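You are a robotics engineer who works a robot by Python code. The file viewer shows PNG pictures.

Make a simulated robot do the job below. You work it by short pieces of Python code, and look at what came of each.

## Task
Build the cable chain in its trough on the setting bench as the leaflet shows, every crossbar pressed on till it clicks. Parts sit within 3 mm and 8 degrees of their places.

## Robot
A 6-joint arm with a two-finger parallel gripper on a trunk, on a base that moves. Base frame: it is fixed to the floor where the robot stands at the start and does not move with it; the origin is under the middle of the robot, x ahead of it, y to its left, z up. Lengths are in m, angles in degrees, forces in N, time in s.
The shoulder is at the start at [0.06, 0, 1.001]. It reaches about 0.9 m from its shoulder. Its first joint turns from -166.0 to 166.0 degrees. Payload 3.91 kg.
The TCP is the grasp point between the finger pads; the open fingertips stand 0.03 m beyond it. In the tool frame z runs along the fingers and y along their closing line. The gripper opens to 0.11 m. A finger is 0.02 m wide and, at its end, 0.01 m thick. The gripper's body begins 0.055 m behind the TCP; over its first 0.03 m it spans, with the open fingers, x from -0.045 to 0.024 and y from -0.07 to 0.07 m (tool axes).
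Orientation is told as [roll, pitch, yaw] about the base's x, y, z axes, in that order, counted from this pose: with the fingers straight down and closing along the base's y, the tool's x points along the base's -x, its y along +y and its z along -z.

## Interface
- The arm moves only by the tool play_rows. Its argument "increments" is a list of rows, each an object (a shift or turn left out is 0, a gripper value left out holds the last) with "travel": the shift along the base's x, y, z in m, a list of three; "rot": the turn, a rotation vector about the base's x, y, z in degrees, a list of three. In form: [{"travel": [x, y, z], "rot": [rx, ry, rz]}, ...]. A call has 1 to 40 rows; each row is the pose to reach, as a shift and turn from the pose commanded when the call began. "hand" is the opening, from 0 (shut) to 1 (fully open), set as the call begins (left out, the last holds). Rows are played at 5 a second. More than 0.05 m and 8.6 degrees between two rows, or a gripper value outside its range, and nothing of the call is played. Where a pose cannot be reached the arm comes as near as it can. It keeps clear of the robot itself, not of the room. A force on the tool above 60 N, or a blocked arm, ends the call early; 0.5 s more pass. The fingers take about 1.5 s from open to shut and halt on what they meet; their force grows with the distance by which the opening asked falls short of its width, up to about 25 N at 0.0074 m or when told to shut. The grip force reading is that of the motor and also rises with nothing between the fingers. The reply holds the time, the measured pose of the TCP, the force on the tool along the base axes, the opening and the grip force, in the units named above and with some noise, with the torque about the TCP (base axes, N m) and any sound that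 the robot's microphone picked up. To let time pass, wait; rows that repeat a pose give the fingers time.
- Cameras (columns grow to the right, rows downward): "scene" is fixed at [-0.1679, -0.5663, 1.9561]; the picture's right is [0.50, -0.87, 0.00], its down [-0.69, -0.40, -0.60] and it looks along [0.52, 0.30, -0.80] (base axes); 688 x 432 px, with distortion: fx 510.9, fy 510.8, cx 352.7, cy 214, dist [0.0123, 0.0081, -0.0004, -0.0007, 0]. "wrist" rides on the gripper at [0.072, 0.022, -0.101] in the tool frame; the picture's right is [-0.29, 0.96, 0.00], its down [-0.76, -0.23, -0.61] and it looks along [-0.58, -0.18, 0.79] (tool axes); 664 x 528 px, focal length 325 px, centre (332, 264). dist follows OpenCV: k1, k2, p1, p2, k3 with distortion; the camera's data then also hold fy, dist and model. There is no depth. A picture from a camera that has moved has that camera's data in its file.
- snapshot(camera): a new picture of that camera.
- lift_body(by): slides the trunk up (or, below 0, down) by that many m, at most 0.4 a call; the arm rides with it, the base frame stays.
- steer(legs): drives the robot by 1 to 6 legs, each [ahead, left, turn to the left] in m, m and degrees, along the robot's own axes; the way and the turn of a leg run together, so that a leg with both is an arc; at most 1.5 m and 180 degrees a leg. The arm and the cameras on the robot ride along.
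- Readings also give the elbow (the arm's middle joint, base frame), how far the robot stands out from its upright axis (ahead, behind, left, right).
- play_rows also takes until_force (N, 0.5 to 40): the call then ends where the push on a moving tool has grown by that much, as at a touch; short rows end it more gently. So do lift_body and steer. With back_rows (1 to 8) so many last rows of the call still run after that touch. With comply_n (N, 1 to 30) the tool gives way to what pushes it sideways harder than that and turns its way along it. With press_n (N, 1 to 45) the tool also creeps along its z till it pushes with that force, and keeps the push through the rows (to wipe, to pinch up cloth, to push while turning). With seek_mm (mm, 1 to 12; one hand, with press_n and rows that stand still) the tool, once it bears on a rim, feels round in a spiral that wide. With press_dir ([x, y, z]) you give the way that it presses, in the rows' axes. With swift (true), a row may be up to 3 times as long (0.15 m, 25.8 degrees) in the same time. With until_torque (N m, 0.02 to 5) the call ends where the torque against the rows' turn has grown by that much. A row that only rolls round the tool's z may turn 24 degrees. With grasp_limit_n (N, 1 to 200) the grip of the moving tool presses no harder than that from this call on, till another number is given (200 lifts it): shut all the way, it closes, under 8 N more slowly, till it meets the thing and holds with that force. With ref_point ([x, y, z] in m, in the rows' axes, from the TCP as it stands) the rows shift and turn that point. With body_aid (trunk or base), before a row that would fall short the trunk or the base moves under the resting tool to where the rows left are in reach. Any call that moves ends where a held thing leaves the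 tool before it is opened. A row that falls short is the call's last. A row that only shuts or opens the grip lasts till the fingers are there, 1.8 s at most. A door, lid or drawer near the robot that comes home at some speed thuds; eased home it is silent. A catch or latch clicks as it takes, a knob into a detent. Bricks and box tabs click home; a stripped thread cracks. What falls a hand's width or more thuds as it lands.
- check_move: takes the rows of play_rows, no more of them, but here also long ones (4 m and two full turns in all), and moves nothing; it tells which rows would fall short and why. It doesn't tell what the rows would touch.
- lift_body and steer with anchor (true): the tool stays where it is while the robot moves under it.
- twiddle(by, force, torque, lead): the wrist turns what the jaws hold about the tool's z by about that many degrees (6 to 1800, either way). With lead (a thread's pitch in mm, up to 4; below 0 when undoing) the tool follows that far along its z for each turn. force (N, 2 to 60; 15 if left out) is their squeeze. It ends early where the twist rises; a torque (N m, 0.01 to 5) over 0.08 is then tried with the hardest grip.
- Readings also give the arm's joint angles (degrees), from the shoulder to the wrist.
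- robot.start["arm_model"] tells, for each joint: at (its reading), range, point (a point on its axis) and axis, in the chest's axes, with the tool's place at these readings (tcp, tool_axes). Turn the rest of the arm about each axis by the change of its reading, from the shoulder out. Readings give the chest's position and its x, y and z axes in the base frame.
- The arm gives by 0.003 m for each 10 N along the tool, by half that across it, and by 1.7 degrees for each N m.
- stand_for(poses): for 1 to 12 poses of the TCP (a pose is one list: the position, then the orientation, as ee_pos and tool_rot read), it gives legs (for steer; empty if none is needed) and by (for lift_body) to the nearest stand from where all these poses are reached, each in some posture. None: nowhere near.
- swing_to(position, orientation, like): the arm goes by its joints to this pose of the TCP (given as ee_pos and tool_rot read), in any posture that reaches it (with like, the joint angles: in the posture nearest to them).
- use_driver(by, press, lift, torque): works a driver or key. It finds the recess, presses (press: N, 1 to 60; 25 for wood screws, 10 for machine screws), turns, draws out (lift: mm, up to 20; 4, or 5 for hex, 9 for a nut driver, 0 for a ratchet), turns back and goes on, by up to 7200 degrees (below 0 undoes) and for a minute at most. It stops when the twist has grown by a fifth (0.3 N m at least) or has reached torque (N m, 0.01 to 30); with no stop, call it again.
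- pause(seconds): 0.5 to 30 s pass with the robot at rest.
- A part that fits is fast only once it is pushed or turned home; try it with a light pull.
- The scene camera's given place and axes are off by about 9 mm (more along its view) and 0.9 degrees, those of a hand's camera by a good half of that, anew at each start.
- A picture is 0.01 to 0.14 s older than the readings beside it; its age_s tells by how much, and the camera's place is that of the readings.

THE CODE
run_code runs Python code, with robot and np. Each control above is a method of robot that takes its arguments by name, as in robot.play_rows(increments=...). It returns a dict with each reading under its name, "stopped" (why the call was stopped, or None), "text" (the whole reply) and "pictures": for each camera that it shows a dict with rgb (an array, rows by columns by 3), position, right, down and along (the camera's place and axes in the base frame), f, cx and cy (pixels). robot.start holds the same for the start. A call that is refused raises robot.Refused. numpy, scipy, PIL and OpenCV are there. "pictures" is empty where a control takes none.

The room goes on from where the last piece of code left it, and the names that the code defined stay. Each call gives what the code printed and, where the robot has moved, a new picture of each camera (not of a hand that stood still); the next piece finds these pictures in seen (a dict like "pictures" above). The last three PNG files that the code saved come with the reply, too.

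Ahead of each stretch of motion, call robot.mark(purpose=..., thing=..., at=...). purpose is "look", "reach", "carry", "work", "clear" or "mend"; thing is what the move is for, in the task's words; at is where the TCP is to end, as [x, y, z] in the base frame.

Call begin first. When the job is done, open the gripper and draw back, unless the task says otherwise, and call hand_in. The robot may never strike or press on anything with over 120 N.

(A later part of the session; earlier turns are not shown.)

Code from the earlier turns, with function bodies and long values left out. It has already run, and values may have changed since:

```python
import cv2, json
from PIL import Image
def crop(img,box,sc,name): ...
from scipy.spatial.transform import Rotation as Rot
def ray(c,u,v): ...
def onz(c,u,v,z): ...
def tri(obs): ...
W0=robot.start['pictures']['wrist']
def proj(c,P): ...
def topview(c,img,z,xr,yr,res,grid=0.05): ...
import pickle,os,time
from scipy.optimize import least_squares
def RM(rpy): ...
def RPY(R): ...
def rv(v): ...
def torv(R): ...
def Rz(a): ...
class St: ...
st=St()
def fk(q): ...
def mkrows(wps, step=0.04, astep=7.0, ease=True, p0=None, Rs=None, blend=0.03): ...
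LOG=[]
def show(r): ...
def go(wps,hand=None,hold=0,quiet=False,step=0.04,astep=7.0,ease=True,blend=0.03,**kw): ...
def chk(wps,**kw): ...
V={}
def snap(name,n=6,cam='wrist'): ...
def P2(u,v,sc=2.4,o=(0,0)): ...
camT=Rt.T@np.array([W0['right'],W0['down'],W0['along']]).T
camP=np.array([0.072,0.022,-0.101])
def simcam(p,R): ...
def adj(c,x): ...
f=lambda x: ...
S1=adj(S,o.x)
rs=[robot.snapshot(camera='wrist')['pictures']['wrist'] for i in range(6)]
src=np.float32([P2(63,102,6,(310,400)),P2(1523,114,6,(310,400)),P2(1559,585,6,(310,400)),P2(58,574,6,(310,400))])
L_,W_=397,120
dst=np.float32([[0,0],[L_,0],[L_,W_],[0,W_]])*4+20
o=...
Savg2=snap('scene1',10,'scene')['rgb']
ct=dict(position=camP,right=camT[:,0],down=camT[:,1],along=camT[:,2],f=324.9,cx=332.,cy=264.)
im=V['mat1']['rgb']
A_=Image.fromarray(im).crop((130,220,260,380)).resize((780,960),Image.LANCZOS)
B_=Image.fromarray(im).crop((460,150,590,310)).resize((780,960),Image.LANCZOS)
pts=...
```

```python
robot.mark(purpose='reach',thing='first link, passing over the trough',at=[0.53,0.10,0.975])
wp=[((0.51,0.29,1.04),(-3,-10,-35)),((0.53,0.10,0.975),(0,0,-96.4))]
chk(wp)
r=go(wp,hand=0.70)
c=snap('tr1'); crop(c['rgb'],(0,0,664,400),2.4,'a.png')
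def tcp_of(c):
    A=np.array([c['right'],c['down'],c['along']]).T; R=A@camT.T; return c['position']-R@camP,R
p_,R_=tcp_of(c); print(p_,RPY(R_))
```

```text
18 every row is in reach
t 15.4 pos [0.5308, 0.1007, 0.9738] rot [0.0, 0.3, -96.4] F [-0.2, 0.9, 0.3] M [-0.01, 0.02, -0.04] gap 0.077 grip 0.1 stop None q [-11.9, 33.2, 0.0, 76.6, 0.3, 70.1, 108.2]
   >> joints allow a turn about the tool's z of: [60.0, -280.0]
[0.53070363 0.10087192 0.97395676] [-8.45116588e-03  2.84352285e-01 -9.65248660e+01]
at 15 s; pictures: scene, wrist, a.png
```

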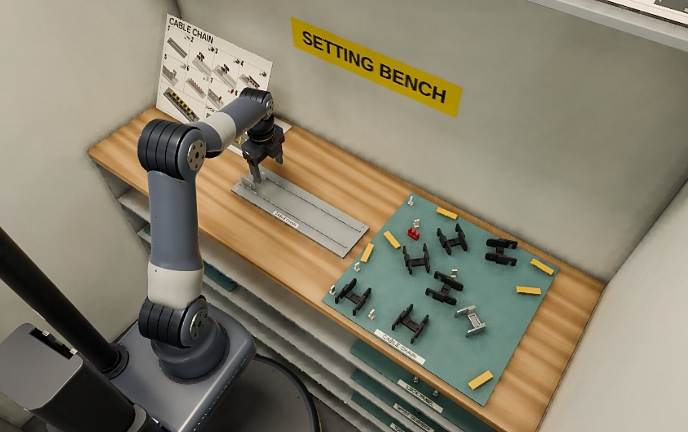

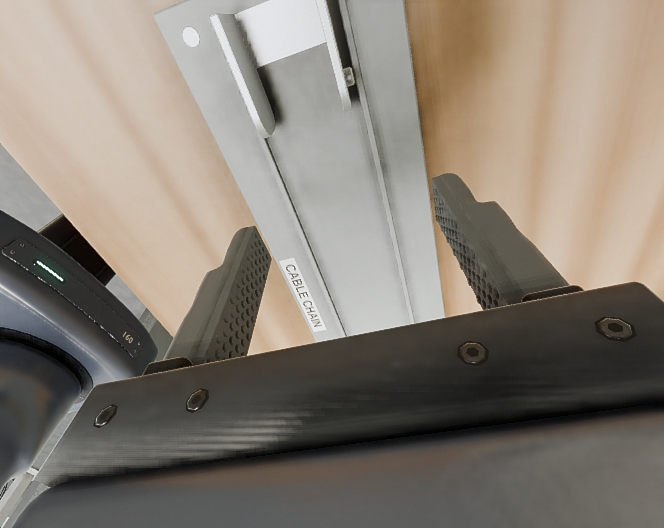

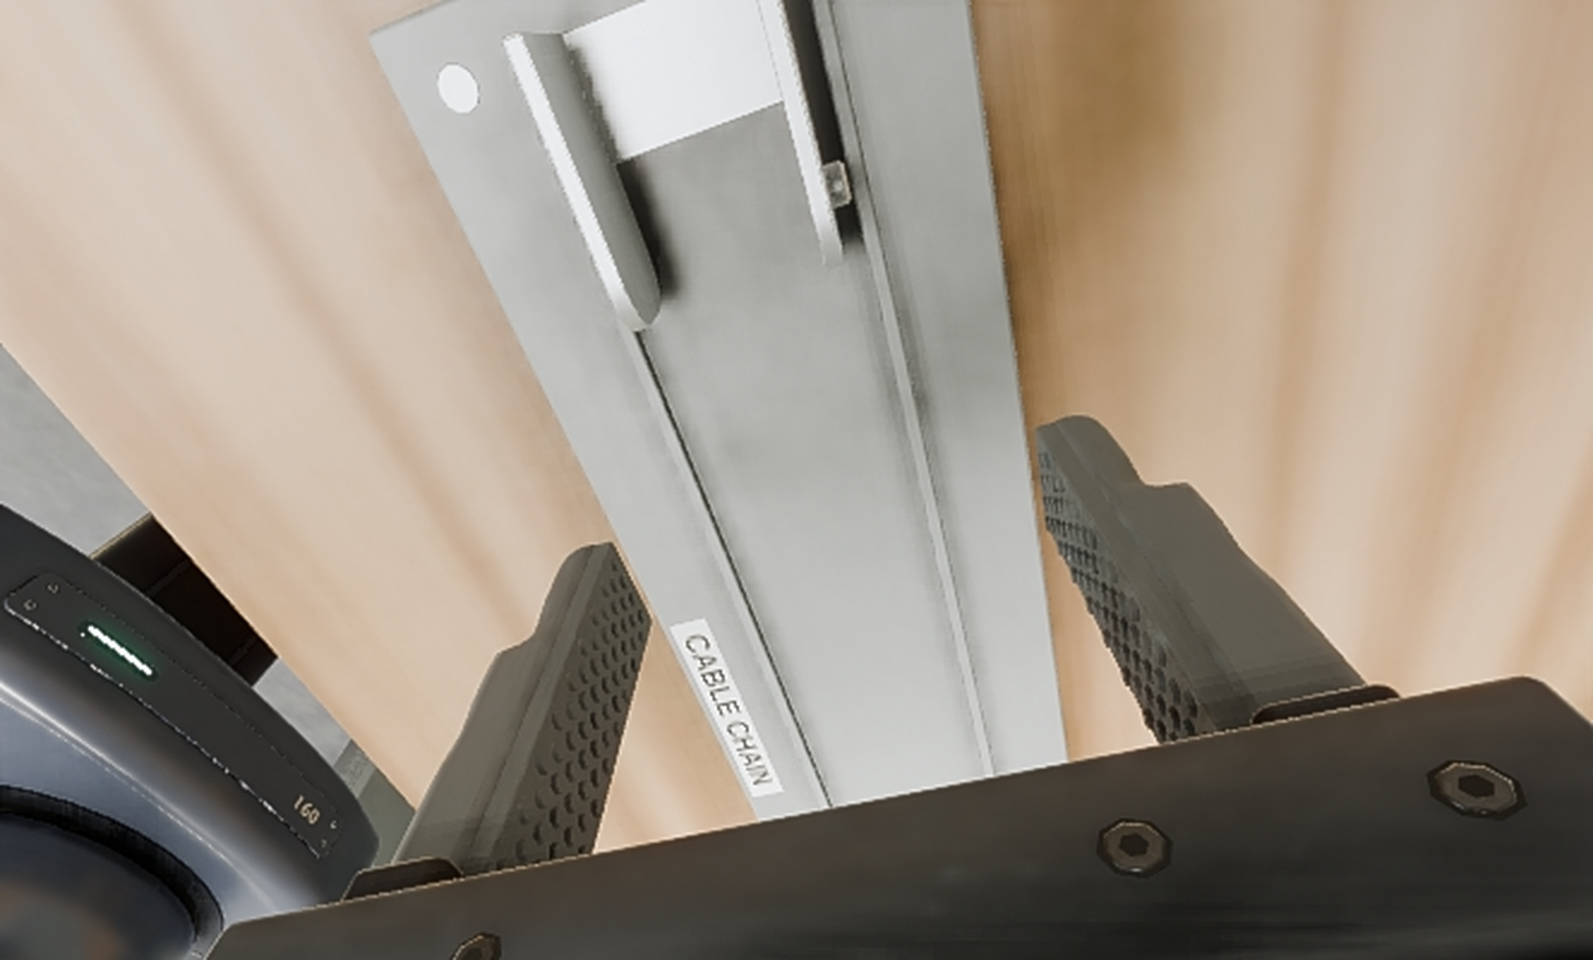

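```python
def sync(r):
    st.last=r; st.p=np.array(r['ee_pos']); st.R=RM(r['tool_rot']); LOG.append({k:v for k,v in r.items() if k!='pictures'})
robot.mark(purpose='reach',thing='first link',at=[0.50,-0.15,0.975])
r=robot.lift_body(by=0.10,anchor=True); show(r); sync(r)
r=robot.steer(legs=[[-0.028,-0.25,0]]); show(r); sync(r); print(r['robot x, y, heading'],r['chest position'],r['trunk travel left (down, up)'])
c=snap('tr2'); crop(c['rgb'],(0,0,664,400),2.4,'a.png'); p_,R_=tcp_of(c); print(p_,RPY(R_))
```

```text
t 17.4 pos [0.5307, 0.103, 0.9728] rot [0.0, 0.2, -96.3] F [0.2, -1.1, -0.4] M [0.01, 0.03, 0.02] gap 0.077 grip 0.2 stop None q [-12.0, 41.4, 0.0, 82.4, 0.2, 56.0, 108.2]
t 19.5 pos [0.5025, -0.1475, 0.9746] rot [0.0, 0.1, -96.6] F [0.0, -0.5, -0.5] M [0.02, 0.02, 0.02] gap 0.077 grip 0.1 stop None q [-12.1, 41.3, 0.0, 82.3, 0.0, 56.3, 108.4]
[-0.0294, -0.2449, 0.1] [-0.0275, -0.2457, 1.0992] [-0.538, 0.052]
[ 0.50361797 -0.14737074  0.97448299] [ 9.86156630e-03  1.88531530e-02 -9.65721124e+01]
at 20 s; pictures: scene, wrist, a.png
```

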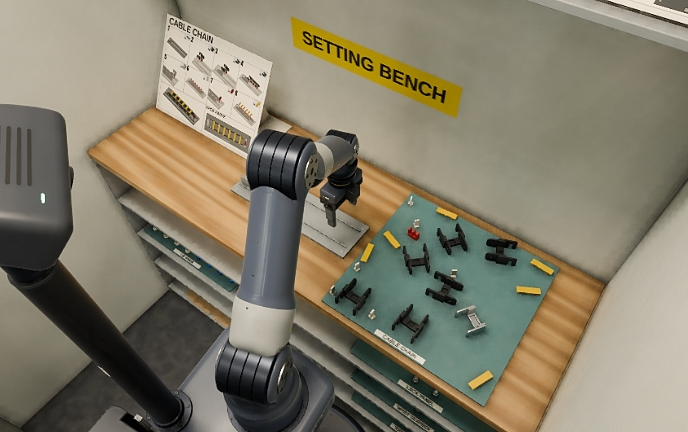

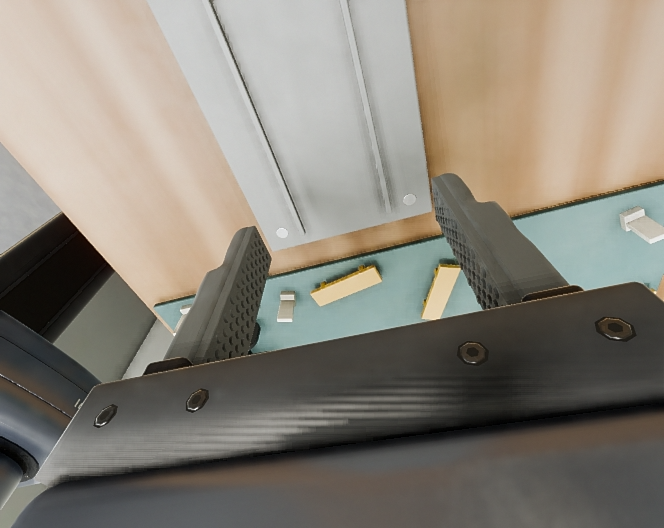

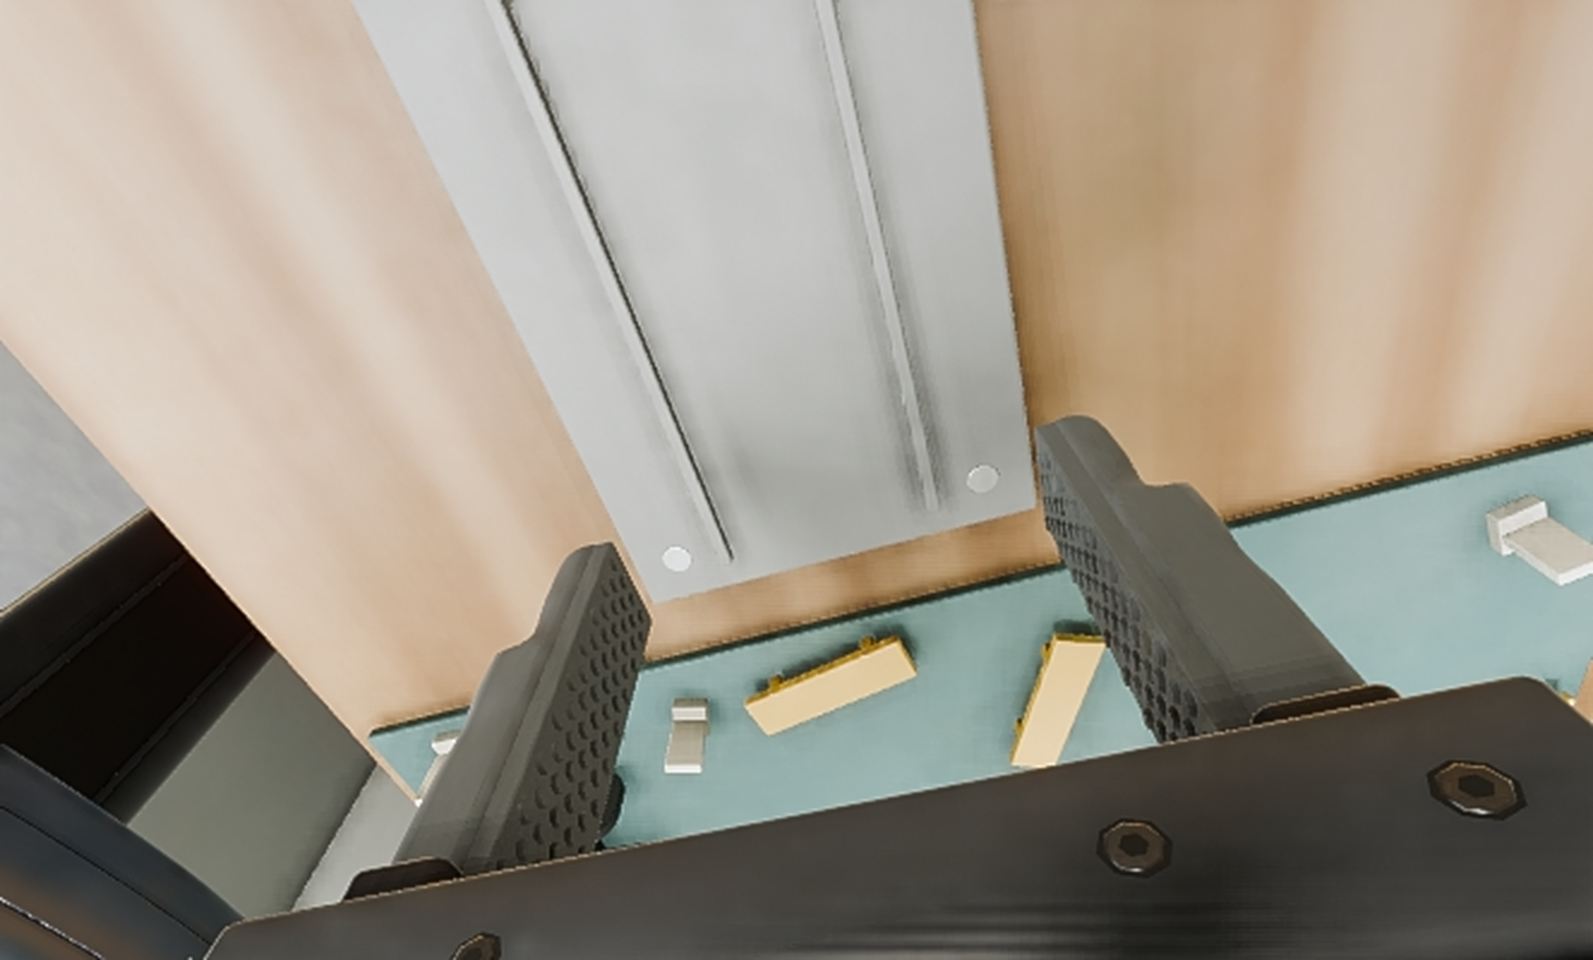

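```python
OBS={ # point: {view:(u,v) in the 2.4x crops}
'A':{'tr0':(1276,293),'tr1':(458,88)},
'B':{'mat0':(1507,385),'mat1':(1030,76),'tr2':(677,559)},
'C':{'mat1':(1002,443),'tr2':(982,479)},
'cNL':{'tr0':(1354,228),'tr1':(371,34)},
'cNR':{'mat1':(973,12),'tr2':(657,603)},
'cFR':{'mat1':(958,486),'tr2':(1036,508)},
'l1':{'tr0':(661,245),'tr1':(670,627)},'l2':{'tr0':(664,301),'tr1':(704,618)},'l3':{'tr0':(291,247),'tr1':(754,797)},'l4':{'tr0':(309,302),'tr1':(781,792)},
'y1':{'mat1':(731,139),'tr2':(770,735)},'y2':{'mat1':(792,118),'tr2':(745,705),'mat0':(1338,416)},'y3':{'mat1':(855,350),'tr2':(899,641)},'y4':{'mat1':(805,366),'tr2':(917,674)},
'z1':{'mat1':(633,504),'mat0':(1110,655)},'z2':{'mat1':(805,549),'mat0':(1232,684)},
'd1':{'mat0':(1368,383),'tr2':(702,771)},'d2':{'mat0':(1389,348),'tr2':(665,771)},
}
def cam_true(c,x,d=None):
    p,R=tcp_of(c)
    if d is not None: p=p+d[:3]; R=rv(d[3:6])@R
    A=R@rv(x[3:6])@camT
    return dict(position=p+R@(camP+x[:3]),right=A[:,0],down=A[:,1],along=A[:,2],f=c['f']*(1+(x[6] if len(x)>6 else 0)),cx=c['cx']-0.5,cy=c['cy']-0.5,rgb=c['rgb'],tp=p,tR=R)
def cam_tool(x):
    A=rv(x[3:6])@camT; return dict(position=camP+x[:3],right=A[:,0],down=A[:,1],along=A[:,2],f=324.9*(1+(x[6] if len(x)>6 else 0)),cx=331.5,cy=263.5)
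FING=[(0.1101,-1,1,(221.2,234.2)),(0.1101,-1,-1,(240.4,265.9)),(0.1101,1,1,(472.9,166.7)),(0.1101,1,-1,(474.2,208.7)),(0.077,-1,1,P2(612,542)),(0.077,-1,-1,P2(651,622)),(0.077,1,1,P2(1036,429)),(0.077,1,-1,P2(1046,524))]
def BA(OBS,views,verbose=True):
    names=list(OBS); nv=len(views)
    X0=[tri([(V[v],*P2(*uv)) for v,uv in OBS[k].items()])[0] for k in names]
    def res(x):
        h=x[:7]; fx,fz,fg=x[7:10]; D=x[10:10+6*nv].reshape(nv,6); X=x[10+6*nv:].reshape(-1,3)
        C={v:cam_true(V[v],h,D[i]) for i,v in enumerate(views)}
        r=[]
        for k,P in zip(names,X):
            for v,uv in OBS[k].items(): r+=list((proj(C[v],P)-P2(*uv))/0.5)
        ct=cam_tool(h)
        for g,sy,sx,uv in FING: r+=list((proj(ct,[sx*fx,sy*(g/2+fg),fz])-uv)/0.5)
        r+=list(h[:3]/0.005)+list(h[3:6]/0.6)+[h[6]/0.001,(fx-0.01)/0.001,(fz-0.03)/0.002,fg/0.0005]+list((D[:,:3]/0.0005).ravel())+list((D[:,3:]/0.06).ravel())
        return np.array(r)
    o=least_squares(res,np.r_[np.zeros(7),0.01,0.03,0,np.zeros(6*nv),np.ravel(X0)],x_scale='jac',loss='soft_l1',f_scale=2)
    sd=np.sqrt(np.diag(np.linalg.inv(o.jac.T@o.jac)))
    if verbose:
        print('h',o.x[:10].round(4),'\nsd',sd[:10].round(4)); print(o.x[10:10+6*nv].reshape(nv,6).round(4)); print(o.fun.round(1))
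        for k,P in zip(names,o.x[10+6*nv:].reshape(-1,3)): print(k,P.round(4))
    return o
np.set_printoptions(suppress=True,linewidth=200)
o=BA(OBS,['mat0','mat1','tr0','tr1','tr2']); HE=o.x[:7]
```

```text
h [-0.0007 -0.0064  0.0047  0.0272  0.1394 -0.2687  0.      0.0096  0.0293  0.0004] 
sd [0.0008 0.0005 0.0021 0.1504 0.2171 0.1016 0.001  0.0001 0.0019 0.0003]
[[-0.0001 -0.0001 -0.0001 -0.0088  0.0053  0.0035]
 [ 0.0003  0.0002 -0.0001  0.0064 -0.0034  0.0093]
 [-0.0001  0.0002  0.      0.0019  0.0037  0.0056]
 [ 0.0001 -0.0002 -0.     -0.0021 -0.004  -0.0033]
 [-0.0002 -0.0001  0.0002 -0.0051  0.0007 -0.016 ]]
[ 0.6 -0.3  0.6  0.2 -0.1 -0.4  0.4 -0.1  0.7  0.3  0.2 -0.5  0.5  0.1 -0.5  0.2 -0.5 -0.1 -0.1  0.2 -0.5 -0.   0.  -0.   0.   0.  -0.3  0.2 -0.4 -0.3  0.5 -0.5  0.8  0.6 -0.3  0.4 -0.6 -0.6  0.2
 -0.2  0.3  0.3 -0.3  0.7 -1.3 -0.2  0.2 -0.1  1.   0.3  0.2 -0.7 -0.   0.1 -0.1 -0.  -0.   0.  -0.  -0.  -0.1  0.2  0.1 -0.3  0.2 -0.5 -0.2  0.7 -0.6  1.2 -2.3 -0.3  0.3 -0.5  0.8  0.1  0.1  0.3
 -0.6  0.6  0.3  0.4  0.5 -0.3 -0.3 -0.3  0.9 -0.8 -1.2 -0.4 -0.2  0.2 -0.1 -1.3  0.9  0.   0.2 -0.4  0.  -0.4 -0.4  0.8 -0.2 -0.3 -0.2  0.5  0.5 -0.1 -0.3  0.4  0.   0.3 -0.4 -0.  -0.3 -0.2  0.3
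 -0.1  0.1  0.1  0.1 -0.1  0.2  0.   0.1  0.1 -0.  -0.1 -0.1 -0.1  0.  -0.3]
A [0.4862 0.1901 0.8731]
B [ 0.4452 -0.1788  0.8718]
C [ 0.5361 -0.1891  0.8714]
cNL [0.4747 0.2047 0.8711]
cNR [ 0.4308 -0.191   0.8705]
cFR [ 0.5477 -0.2035  0.8721]
l1 [0.4597 0.0505 0.8741]
l2 [0.4713 0.0488 0.8739]
l3 [ 0.4505 -0.0315  0.8744]
l4 [ 0.4617 -0.0323  0.8757]
y1 [ 0.443  -0.25    0.8789]
y2 [ 0.4416 -0.2349  0.8786]
y3 [ 0.4973 -0.2289  0.8787]
y4 [ 0.4985 -0.2431  0.8797]
z1 [ 0.5306 -0.3043  0.8783]
z2 [ 0.5563 -0.2544  0.8795]
d1 [ 0.4235 -0.2399  0.8971]
d2 [ 0.4133 -0.236   0.8969]
at 20 s; pictures: none, as the robot has not moved
```

```python
from scipy.ndimage import map_coordinates, gaussian_filter
def CT(name): 
    c=cam_true(V[name],HE); c['gap']=V[name].get('gap',0.11); return c
for k,g in dict(mat0=.11,mat1=.11,tr0=.11,lf0=.11,tr1=.077,tr2=.077).items(): V[k]['gap']=g
def prism(poly,ax,lo,hi):
    # poly in mm; ax 'w': poly=(u,z); 'z': poly=(u,w); 'u': poly=(w,z)
    poly=np.array(poly,float); n=len(poly); o=[]
    for h in (lo,hi):
        H=np.full(n,h,float)
        o.append({'w':np.c_[poly[:,0],H,poly[:,1]],'z':np.c_[poly,H],'u':np.c_[H,poly]}[ax])
    return np.vstack(o)/1000
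def box(u0,u1,w0,w1,z0,z1): return prism([(u0,w0),(u1,w0),(u1,w1),(u0,w1)],'z',z0,z1)
def arc(cu,cz,r,a0,a1,n=5): return [(cu+r*np.cos(a),cz+r*np.sin(a)) for a in np.radians(np.linspace(a0,a1,n))]
def earclip(p):
    idx=list(range(len(p))); T=[]
    cr=lambda a,b,c:(b[0]-a[0])*(c[1]-a[1])-(b[1]-a[1])*(c[0]-a[0])
    sg=np.sign(sum(p[i-1][0]*p[i][1]-p[i][0]*p[i-1][1] for i in idx))
    while len(idx)>3:
        for k in range(len(idx)):
            a,b,c=idx[k-1],idx[k],idx[(k+1)%len(idx)]
            if sg*cr(p[a],p[b],p[c])<-1e-15: continue
            if any(all(sg*cr(p[i],p[j],p[q])>1e-14 for i,j in((a,b),(b,c),(c,a))) for q in idx if q not in(a,b,c)): continue
            T.append((a,b,c)); idx.pop(k); break
        else: break
    return T+[tuple(idx[:3])]
def topo(prs):
    T=[];E=[];o=0
    for v in prs:
        n=len(v)//2; ax=np.argmax(np.abs(v[n]-v[0])); p=np.delete(v[:n],ax,1)
        for t in earclip(p): T+=[[o+i for i in t],[o+n+i for i in t]]
        for i in range(n):
            j=(i+1)%n; T+=[[o+i,o+j,o+n+j],[o+i,o+n+j,o+n+i]]
            E+=[(o+i,o+j,-1,-1),(o+n+i,o+n+j,-1,-1)]
            a=p[i]-p[i-1]; b=p[j]-p[i]; cs=a@b/(np.linalg.norm(a)*np.linalg.norm(b)+1e-15)
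            E.append((o+i,o+n+i,-1,-1) if cs<0.75 else (o+i,o+n+i,o+(i-1)%n,o+j))
        o+=2*n
    return np.array(T),np.array(E)
def hidden(P,C,TR,eps=0.0004):
    if len(TR)==0 or len(P)==0: return np.zeros(len(P),bool)
    D=P-C; L=np.linalg.norm(D,axis=1); D=D/L[:,None]
    e1=TR[:,1]-TR[:,0]; e2=TR[:,2]-TR[:,0]; s=C-TR[:,0]; q=np.cross(s,e1)
    a=D@np.cross(e2,e1).T; a[np.abs(a)<1e-14]=1e-14
    u=(D@np.cross(e2,s).T)/a; v=(D@q.T)/a; t=(e2*q).sum(1)[None]/a
    return ((u>=0)&(v>=0)&(u+v<=1)&(t>0)&(t<L[:,None]-eps)).any(1)
def fingers(gap):
    g=gap*500+0.4; o=[]
    for s_ in(-1,1):
        o.append(prism([(s_*g,29.6),(s_*(g+7),29.6),(s_*(g+10),24),(s_*(g+10),8),(s_*(g+16),6),(s_*(g+16),-60),(s_*g,-60)],'u',-10.3,10.3))
    return o
def tris(prs,R=np.eye(3),t=np.zeros(3)):
    T,_=topo(prs); return (np.vstack(prs)@R.T+t)[T]
def PR(x): return Rot.from_euler('xyz',x[3:6],degrees=True).as_matrix()
def samples(prs,x,c,occ=None,dens=2.0,te=None):
    T,E=te if te is not None else topo(prs); Vw=np.vstack(prs)@PR(x).T+x[:3]; C=c['position']
    uv=proj(c,Vw); out=[]
    for a,b,p_,n_ in E:
        if p_>=0:
            nn=np.cross(Vw[b]-Vw[a],C-Vw[a])
            if (nn@(Vw[p_]-Vw[a]))*(nn@(Vw[n_]-Vw[a]))<0: continue
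        L=np.linalg.norm(uv[a]-uv[b])
        if L<0.7 or L>3000: continue
        m=max(1,int(L/dens))
        for t in (np.arange(m)+0.5)/m: out.append((a,b,t))
    S_=np.array(out); a=S_[:,0].astype(int); b=S_[:,1].astype(int); t=S_[:,2:]
    P=Vw[a]*(1-t)+Vw[b]*t; q=proj(c,P); h,w=c['rgb'].shape[:2]
    ok=(q[:,0]>3)&(q[:,0]<w-4)&(q[:,1]>3)&(q[:,1]<h-4)&((P-C)@c['along']>0.02)
    TR=[Vw[T]]
    if occ is not None and len(occ): TR.append(occ)
    if 'tp' in c:
        ok&=q[:,1]<378-(q[:,0]-140)*(378-283)/(620-140)-4
        TR.append(tris(fingers(c['gap']),c['tR'],c['tp']))
    i=np.where(ok)[0]; ok[i[hidden(P[i],C,np.vstack(TR))]]=False
    d=uv[b]-uv[a]; d/=np.linalg.norm(d,axis=1)[:,None]
    return a[ok],b[ok],t[ok],q[ok],np.c_[-d[ok,1],d[ok,0]]
def edgefind(c,q,nrm,rad):
    if 'g' not in c: c['g']=np.sqrt(c['rgb'].astype(np.float32)/255+0.01)
    s_=np.arange(-rad-0.6,rad+0.61,0.2); tg=np.c_[nrm[:,1],-nrm[:,0]]; pr=0
    for k in(-1,0,1):
        Q=q[:,None]+s_[None,:,None]*nrm[:,None]+k*0.8*tg[:,None]
        pr=pr+np.stack([map_coordinates(c['g'][...,j],[Q[...,1],Q[...,0]],order=1,mode='nearest') for j in range(3)],-1)/3
    g=np.linalg.norm(pr[:,6:]-pr[:,:-6],axis=2); ss=s_[3:-3]
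    pk=np.zeros_like(g,bool); pk[:,1:-1]=(g[:,1:-1]>=g[:,:-2])&(g[:,1:-1]>=g[:,2:])
    sc=np.minimum(g,0.25+0.2*g)*pk*np.exp(-0.5*(ss/(rad*0.7))**2); i=sc.argmax(1); r_=np.arange(len(q))
    i=np.clip(i,1,len(ss)-2); y0,y1,y2=g[r_,i-1],g[r_,i],g[r_,i+1]; off=np.clip(0.5*(y0-y2)/(y0-2*y1+y2-1e-9),-1,1)*0.2
    return ss[i]+off, np.clip((y1*pk[r_,i]-0.03)/0.15,0,1)
def fit(model,par,items,free=(),sig=(.01,.01,1e-4,.01,.01,10),rads=(6,4,3,2,1.5,1.5),psig=2.0,verbose=True):
    # items: list of dict(x=pose6, cams=[..], occ=tris)
    par=dict(par); p0=dict(par); X0=np.array([it['x'] for it in items],float); X=X0.copy(); free=list(free); nf=len(free); sig=np.array(sig)
    for rad in rads:
        prs=model(par); te=topo(prs); D=[]
        for i,it in enumerate(items):
            for c in it['cams']:
                a,b,t,q,nr=samples(prs,X[i],c,it.get('occ'),te=te)
                if len(a)==0: continue
                d,w=edgefind(c,q,nr,rad); D.append((i,c,a,b,t,q+nr*d[:,None],nr,w))
        def res(z):
            pp=dict(par); pp.update(zip(free,z[:nf])); Vm=np.vstack(model(pp) if nf else prs); XX=X0+z[nf:].reshape(-1,6)*sig; r=[]
            for i,c,a,b,t,q,nr,w in D:
                P=(Vm[a]*(1-t)+Vm[b]*t)@PR(XX[i]).T+XX[i,:3]; e=((proj(c,P)-q)*nr).sum(1); s_=max(0.4,rad/4)
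                r.append(np.sqrt(w)*np.sign(e)*np.sqrt(np.log1p((e/s_)**2)))
            return np.concatenate(r+[z[nf:],(z[:nf]-np.array([p0[k] for k in free]))/psig])
        o=least_squares(res,np.r_[[par[k] for k in free],((X-X0)/sig).ravel()],max_nfev=12,x_scale='jac')
        par.update(zip(free,o.x[:nf])); X=X0+o.x[nf:].reshape(-1,6)*sig
    if verbose:
        if nf: print({k:round(float(par[k]),2) for k in free})
        for x in X: print('pose',(x[:3]*1000).round(1),x[3:].round(1),'n',sum(len(d[2]) for d in D),'cost',round(2*o.cost/max(1,sum(d[7].sum() for d in D)),2))
    return par,X
def overlay(c,objs,box=None,sc=None,size=760,pad=14,occ=None):
    Q=[samples(prs,np.array(x,float),c,occ,dens=1.5)[3] for prs,x in objs]
    if box is None:
        A=np.vstack(Q); m=(A.min(0)+A.max(0))/2; h=(A.max(0)-A.min(0)).max()/2+pad; box=(int(m[0]-h),int(m[1]-h),int(m[0]-h)+int(2*h),int(m[1]-h)+int(2*h))
    sc=sc or size/(box[2]-box[0])
    im=Image.fromarray((255*(c['rgb']/255.)**0.7).astype(np.uint8)).crop(box); im=np.array(im.resize((int(round(im.width*sc)),int(round(im.height*sc))),Image.BICUBIC))
    for k,q in enumerate(Q):
        for u,v in q: cv2.circle(im,(int((u+0.5-box[0])*sc),int((v+0.5-box[1])*sc)),1,[(255,0,0),(0,0,255),(255,0,255),(0,160,0)][k%4],-1)
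    return im
def save(ims,name='a.png'):
    h=max(i.shape[0] for i in ims); Image.fromarray(np.hstack([np.pad(i,((0,h-i.shape[0]),(0,4),(0,0))) for i in ims])).save(name)
LP=dict(H=30,wi0=20,wi1=24,wo0=24.5,wo1=28.5,ue=39,us=-39,r=12,rs=5,ui=-9,uo=9,uf=9,hf=9,pu=6.5,pw=7,pz=3,pin=24,pr=3.5,pl=28,zp=15,sl=-24,sr=4.5,ch=2,nb=10,nh=2.5)
def outer(p,uend):
    H=p['H']; rs=p['rs']
    return [(uend,0),(uend,H)]+arc(p['us']+rs,H-rs,rs,90,180,4)+arc(p['us']+rs,rs,rs,180,270,4)+[(p['sl']-p['sr']-p['ch'],0),(p['sl']-p['sr'],p['ch'])]+arc(p['sl'],p['zp'],p['sr'],180,0,7)+[(p['sl']+p['sr'],p['ch']),(p['sl']+p['sr']+p['ch'],0)]
def inner(p,u0):
    H=p['H']; r=p['r']; return [(u0,H),(u0,0)]+arc(p['ue']-r,r,r,-90,0,6)+arc(p['ue']-r,H-r,r,0,90,6)
def floorbar(p,u0,u1):
    w=p['wi0']; pu=p['pu']; pw=p['pw']
    return [prism([(u0,-w),(u1,-w),(u1,w),(u0,w),(u0,0.01),(-pu,0.01),(-pu,pw),(pu,pw),(pu,-pw),(-pu,-pw),(-pu,-0.01),(u0,-0.01)],'z',p['pz'],p['hf']),box(u0,u1,-w,w,0,p['pz'])]
def link(p):
    o=floorbar(p,-p['uf'],p['uf']); H=p['H']
    for s_ in(-1,1):
        o+=[prism(inner(p,p['ui']),'w',s_*p['wi0'],s_*p['wi1']),prism(outer(p,p['uo']),'w',s_*p['wo0'],s_*p['wo1']),prism(arc(p['pin'],p['zp'],p['pr'],0,330,12),'w',s_*p['wi1'],s_*p['pl']),
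            box(p['nb']-1.2,p['nb']+1.2,s_*p['wi0'],s_*p['wi1'],H,H+p['nh']),box(-p['nb']-1.2,-p['nb']+1.2,s_*p['wo0'],s_*p['wo1'],H,H+p['nh'])]
    return o
C={k:CT(k) for k in ['mat0','mat1','tr0','tr1','tr2']}
zm=0.8695
for nm,uv in [('mat0',(714,222)),('mat0',(1258,80)),('mat0',(712,578)),('mat0',(966,626)),('mat1',(430,476)),('mat1',(68,394)),('mat1',(205,806))]: print(nm,onz(C[nm],*P2(*uv),zm+0.009).round(4))
print(tri([(C['mat0'],*P2(966,626)),(C['mat1'],*P2(432,474))]))
```

```text
mat0 [ 0.3457 -0.4203  0.8785]
mat0 [ 0.3421 -0.2736  0.8785]
mat0 [ 0.4625 -0.4531  0.8785]
mat0 [ 0.5045 -0.3605  0.8785]
mat1 [ 0.5088 -0.3623  0.8785]
mat1 [ 0.4646 -0.452   0.8785]
mat1 [ 0.6315 -0.5306  0.8785]
(array([ 0.50727484, -0.360935  ,  0.87727414]), [np.float64(0.0016179578815151534), np.float64(0.0016179578815151228)])
at 20 s; pictures: none, as the robot has not moved
```

```python
xL={'a':[0.3457,-0.4203,zm,0,0,-6],'b':[0.3421,-0.2736,zm,0,0,-3],'c':[0.4635,-0.4525,zm,0,0,-90],'d':[0.5070,-0.3615,zm,0,0,-150]}
save([overlay(C['mat0'],[(link(LP),xL['a'])]),overlay(C['mat0'],[(link(LP),xL['b'])])],'a.png')
save([overlay(C['mat1'],[(link(LP),xL['d'])]),overlay(C['mat0'],[(link(LP),xL['c'])])],'b.png')
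```

```text
at 20 s; pictures: a.png, b.png
```

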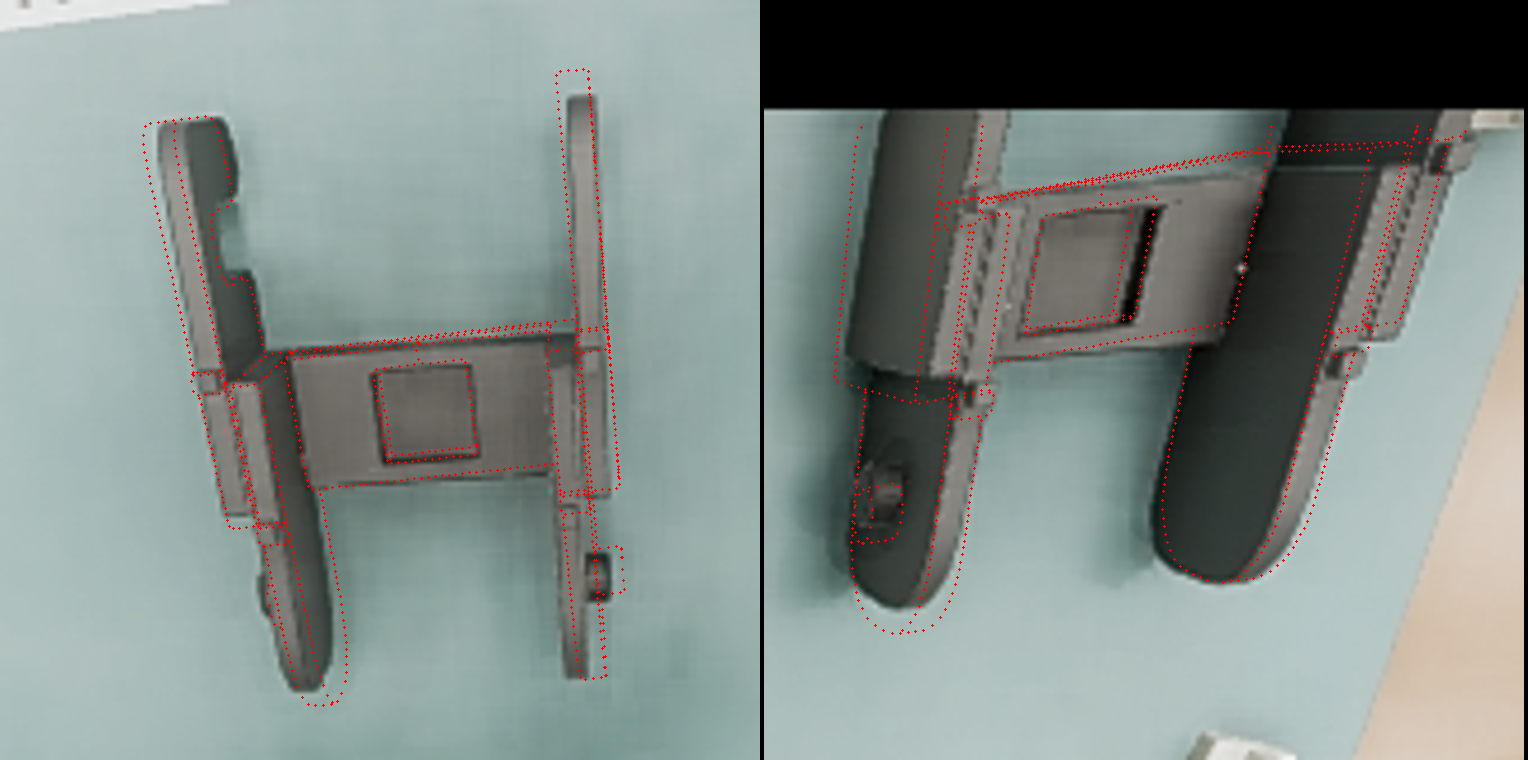

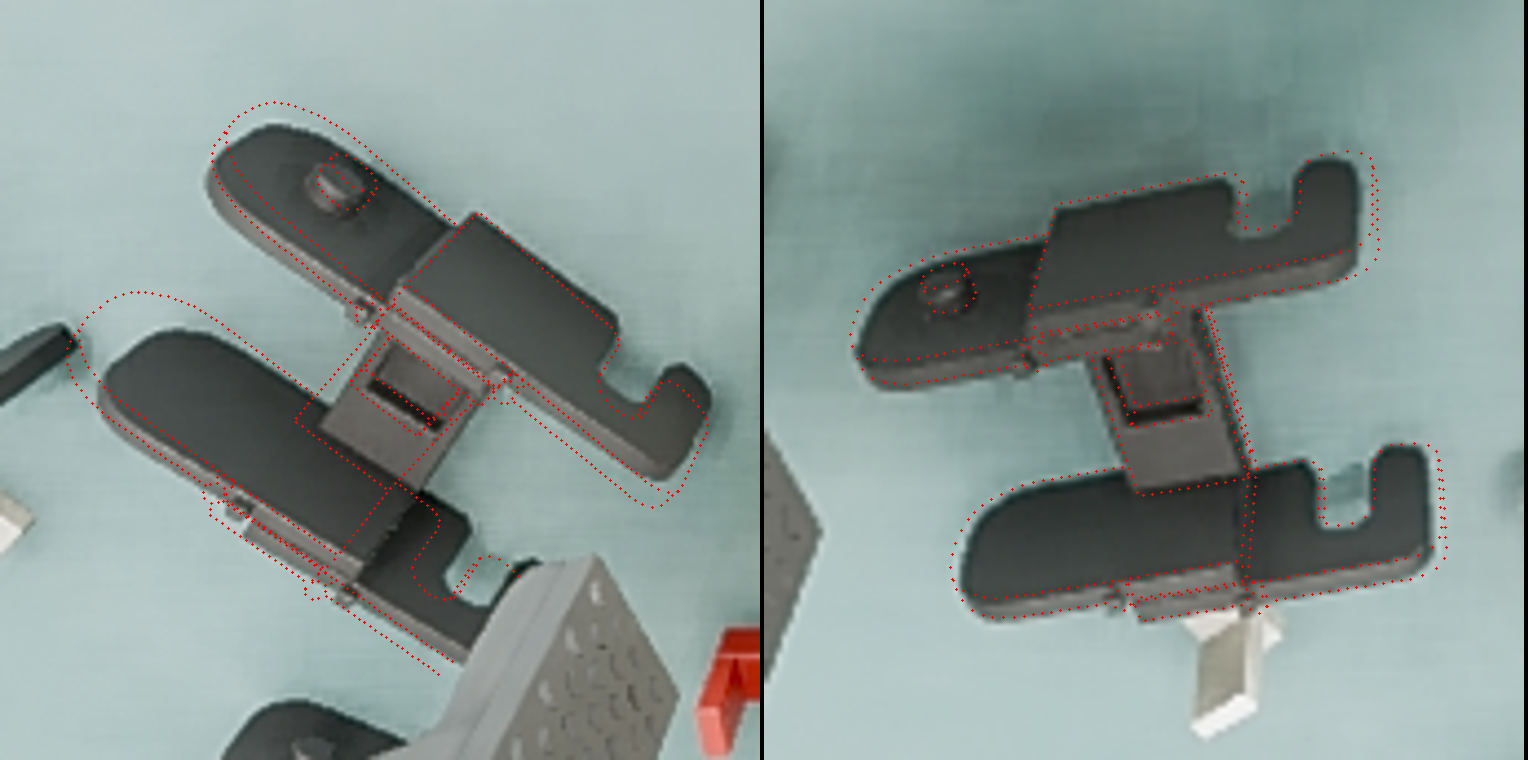

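```python
t0=time.time()
LP.update(ue=38,us=-38)
items=[dict(x=[0.3457,-0.4203,zm,0,0,-9],cams=[C['mat0']]),dict(x=[0.3431,-0.2726,zm,0,0,0],cams=[C['mat0']]),dict(x=[0.4635,-0.4535,zm,0,0,-90],cams=[C['mat0']]),dict(x=[0.5080,-0.3605,zm,0,0,-143],cams=[C['mat1']]),dict(x=[0.5060,-0.3605,zm,0,0,-143],cams=[C['mat0']]),dict(x=[0.4635,-0.4535,zm,0,0,-90],cams=[C['mat1']])]
_,X=fit(link,LP,items,sig=(.01,.01,5e-4,.05,.05,10))
for it,x in zip(items,X): it['x']=x
LP1,X=fit(link,LP,items,free=list(LP),sig=(.01,.01,5e-4,.05,.05,10),rads=(2.5,2,1.5,1.2,1.2))
print(time.time()-t0)
save([overlay(items[i]['cams'][0],[(link(LP1),X[i])]) for i in (0,1)],'a.png')
save([overlay(items[i]['cams'][0],[(link(LP1),X[i])]) for i in (3,2)],'b.png')
```

```text
pose [ 346.2 -421.2  867.7] [ 0.1  0.  -8.8] n 3755 cost 0.72
pose [ 342.7 -271.7  868.5] [-0.2  0.  -7.7] n 3755 cost 0.72
pose [ 465.1 -453.8  868.3] [ -0.1  -0.  -89.4] n 3755 cost 0.72
pose [ 508.5 -360.4  868.9] [  -0.2    0.  -143.6] n 3755 cost 0.72
pose [ 508.7 -359.9  868.2] [  -0.1   -0.  -143.5] n 3755 cost 0.72
pose [ 465.  -454.2  867.3] [  0.    0.  -89.2] n 3755 cost 0.72
{'H': 30.88, 'wi0': 20.01, 'wi1': 23.76, 'wo0': 24.43, 'wo1': 28.19, 'ue': 36.44, 'us': -38.48, 'r': 10.5, 'rs': 5.1, 'ui': -9.45, 'uo': 7.98, 'uf': 9.39, 'hf': 6.85, 'pu': 6.65, 'pw': 7.78, 'pz': 1.47, 'pin': 22.88, 'pr': 3.86, 'pl': 27.76, 'zp': 15.48, 'sl': -24.83, 'sr': 4.6, 'ch': 2.57, 'nb': 9.89, 'nh': 0.35}
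pose [ 346.6 -421.   868.3] [ 0.1  0.  -8.8] n 3668 cost 0.41
pose [ 343.  -272.2  868.5] [-0.2 -0.  -7.5] n 3668 cost 0.41
pose [ 464.9 -454.5  867.7] [ -0.1   0.  -89.3] n 3668 cost 0.41
pose [ 507.9 -360.4  868.6] [  -0.1    0.1 -143.3] n 3668 cost 0.41
pose [ 508.5 -360.   867.8] [  -0.1   -0.  -143.3] n 3668 cost 0.41
pose [ 464.9 -455.3  868. ] [  0.    0.  -89.2] n 3668 cost 0.41
23.822145223617554
at 20 s; pictures: a.png, b.png
```

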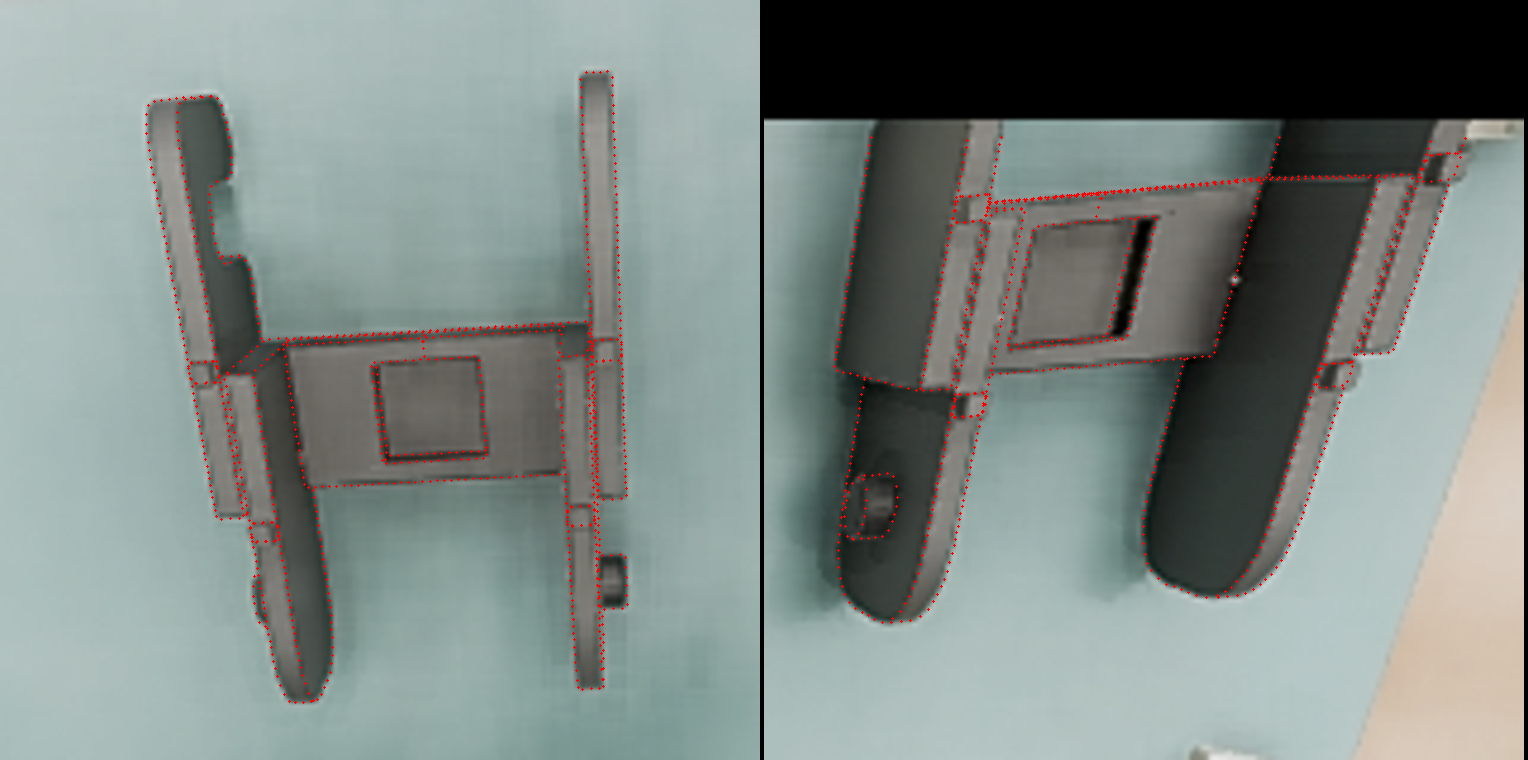

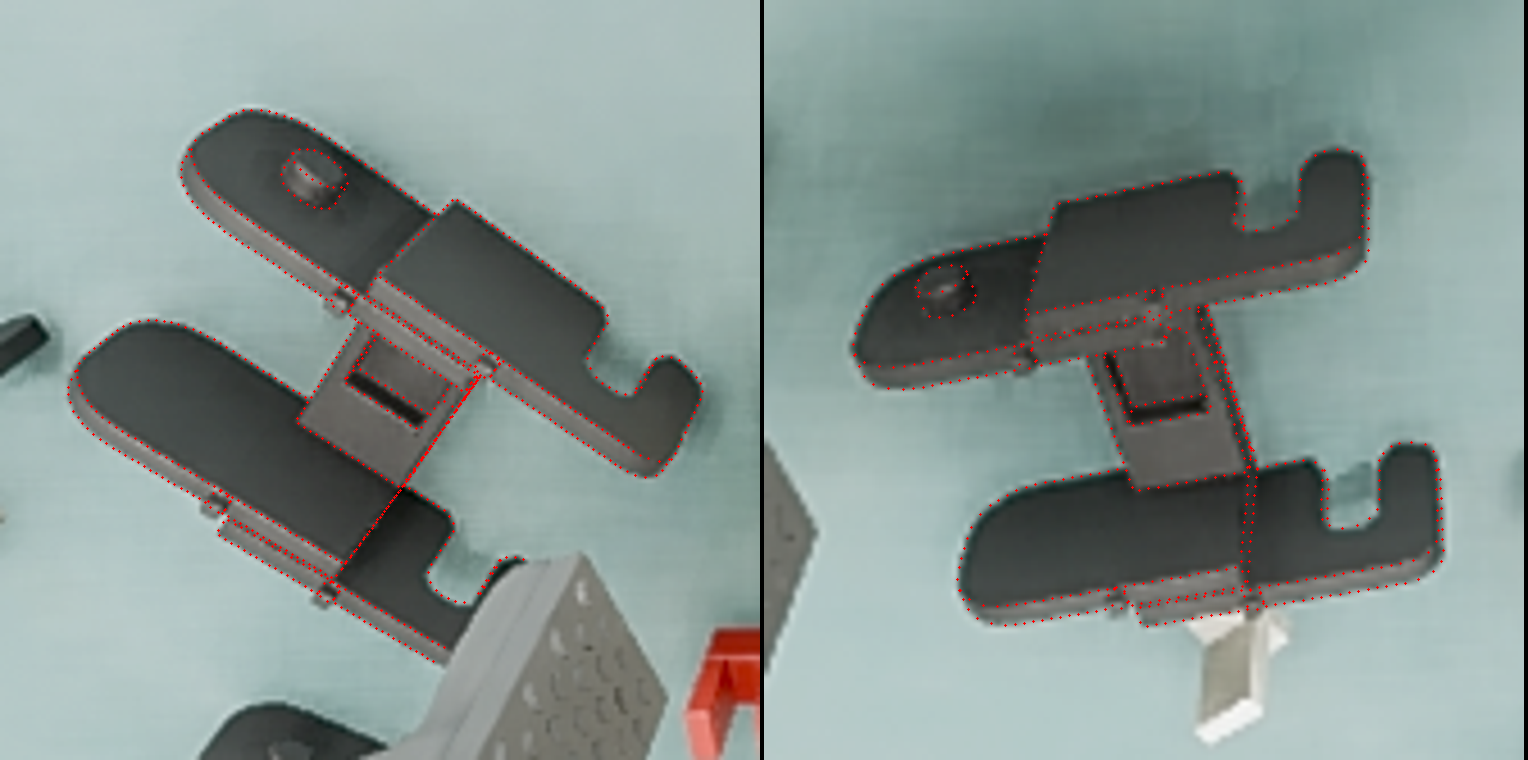

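```python
LP=dict(LP1); LP.update(nh=2.0)
TP=dict(u0=-76.5,u1=323.5,W=59.5,th=6,r0=30,r1=33,rh=3,ru0=-66,ru1=314,sA=-62.5,sB=309.5,sw=46,sr=4.2,sh=0.8,b0=-64.5,b1=-41,bh=6,H=30.5,wi0=20,wi1=23.8,ue=36.4,r=10.5,pin=22.9,zp=15.5,pr=3.85,pl=27.8)
def trough(p,brk=True):
    o=[box(p['u0'],p['u1'],-p['W'],p['W'],-p['th'],0)]
    for s_ in(-1,1):
        o.append(box(p['ru0'],p['ru1'],s_*p['r0'],s_*p['r1'],0,p['rh']))
        for u in(p['sA'],p['sB']): o.append(prism(arc(u,s_*p['sw'],p['sr'],0,330,12),'z',0,p['sh']))
        if brk: o+=[prism([(a-48,b) for a,b in inner(p,p['b0']+48)],'w',s_*p['wi0'],s_*p['wi1']),prism(arc(p['pin']-48,p['zp'],p['pr'],0,330,12),'w',s_*p['wi1'],s_*p['pl'])]
    if brk: o.append(box(p['b0'],p['b1'],-p['wi0'],p['wi0'],0,p['bh']))
    return o
xT=[0.5250,0.1229,0.8712,0,0,-96.34]
save([overlay(C['tr1'],[(trough(TP),xT)],box=(140,0,440,220),sc=2.7),overlay(C['tr0'],[(trough(TP),xT)],box=(380,80,580,280),sc=3.6)],'a.png')
save([overlay(C['tr2'],[(trough(TP),xT)],box=(220,80,460,280),sc=3.3),overlay(C['mat1'],[(trough(TP),xT)],box=(380,0,620,220),sc=3.3)],'b.png')
def zoom(c,box,sc):
    im=Image.fromarray(c['rgb']).crop(box); return np.array(im.resize((int(im.width*sc),int(im.height*sc)),Image.BICUBIC))
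save([zoom(C['mat1'],(235,240,310,315),6),zoom(C['mat1'],(45,205,105,265),6),zoom(C['tr2'],(300,250,390,315),6),zoom(C['tr2'],(610,195,664,250),6)],'c.png')
```

```text
at 20 s; pictures: a.png, b.png, c.png
```

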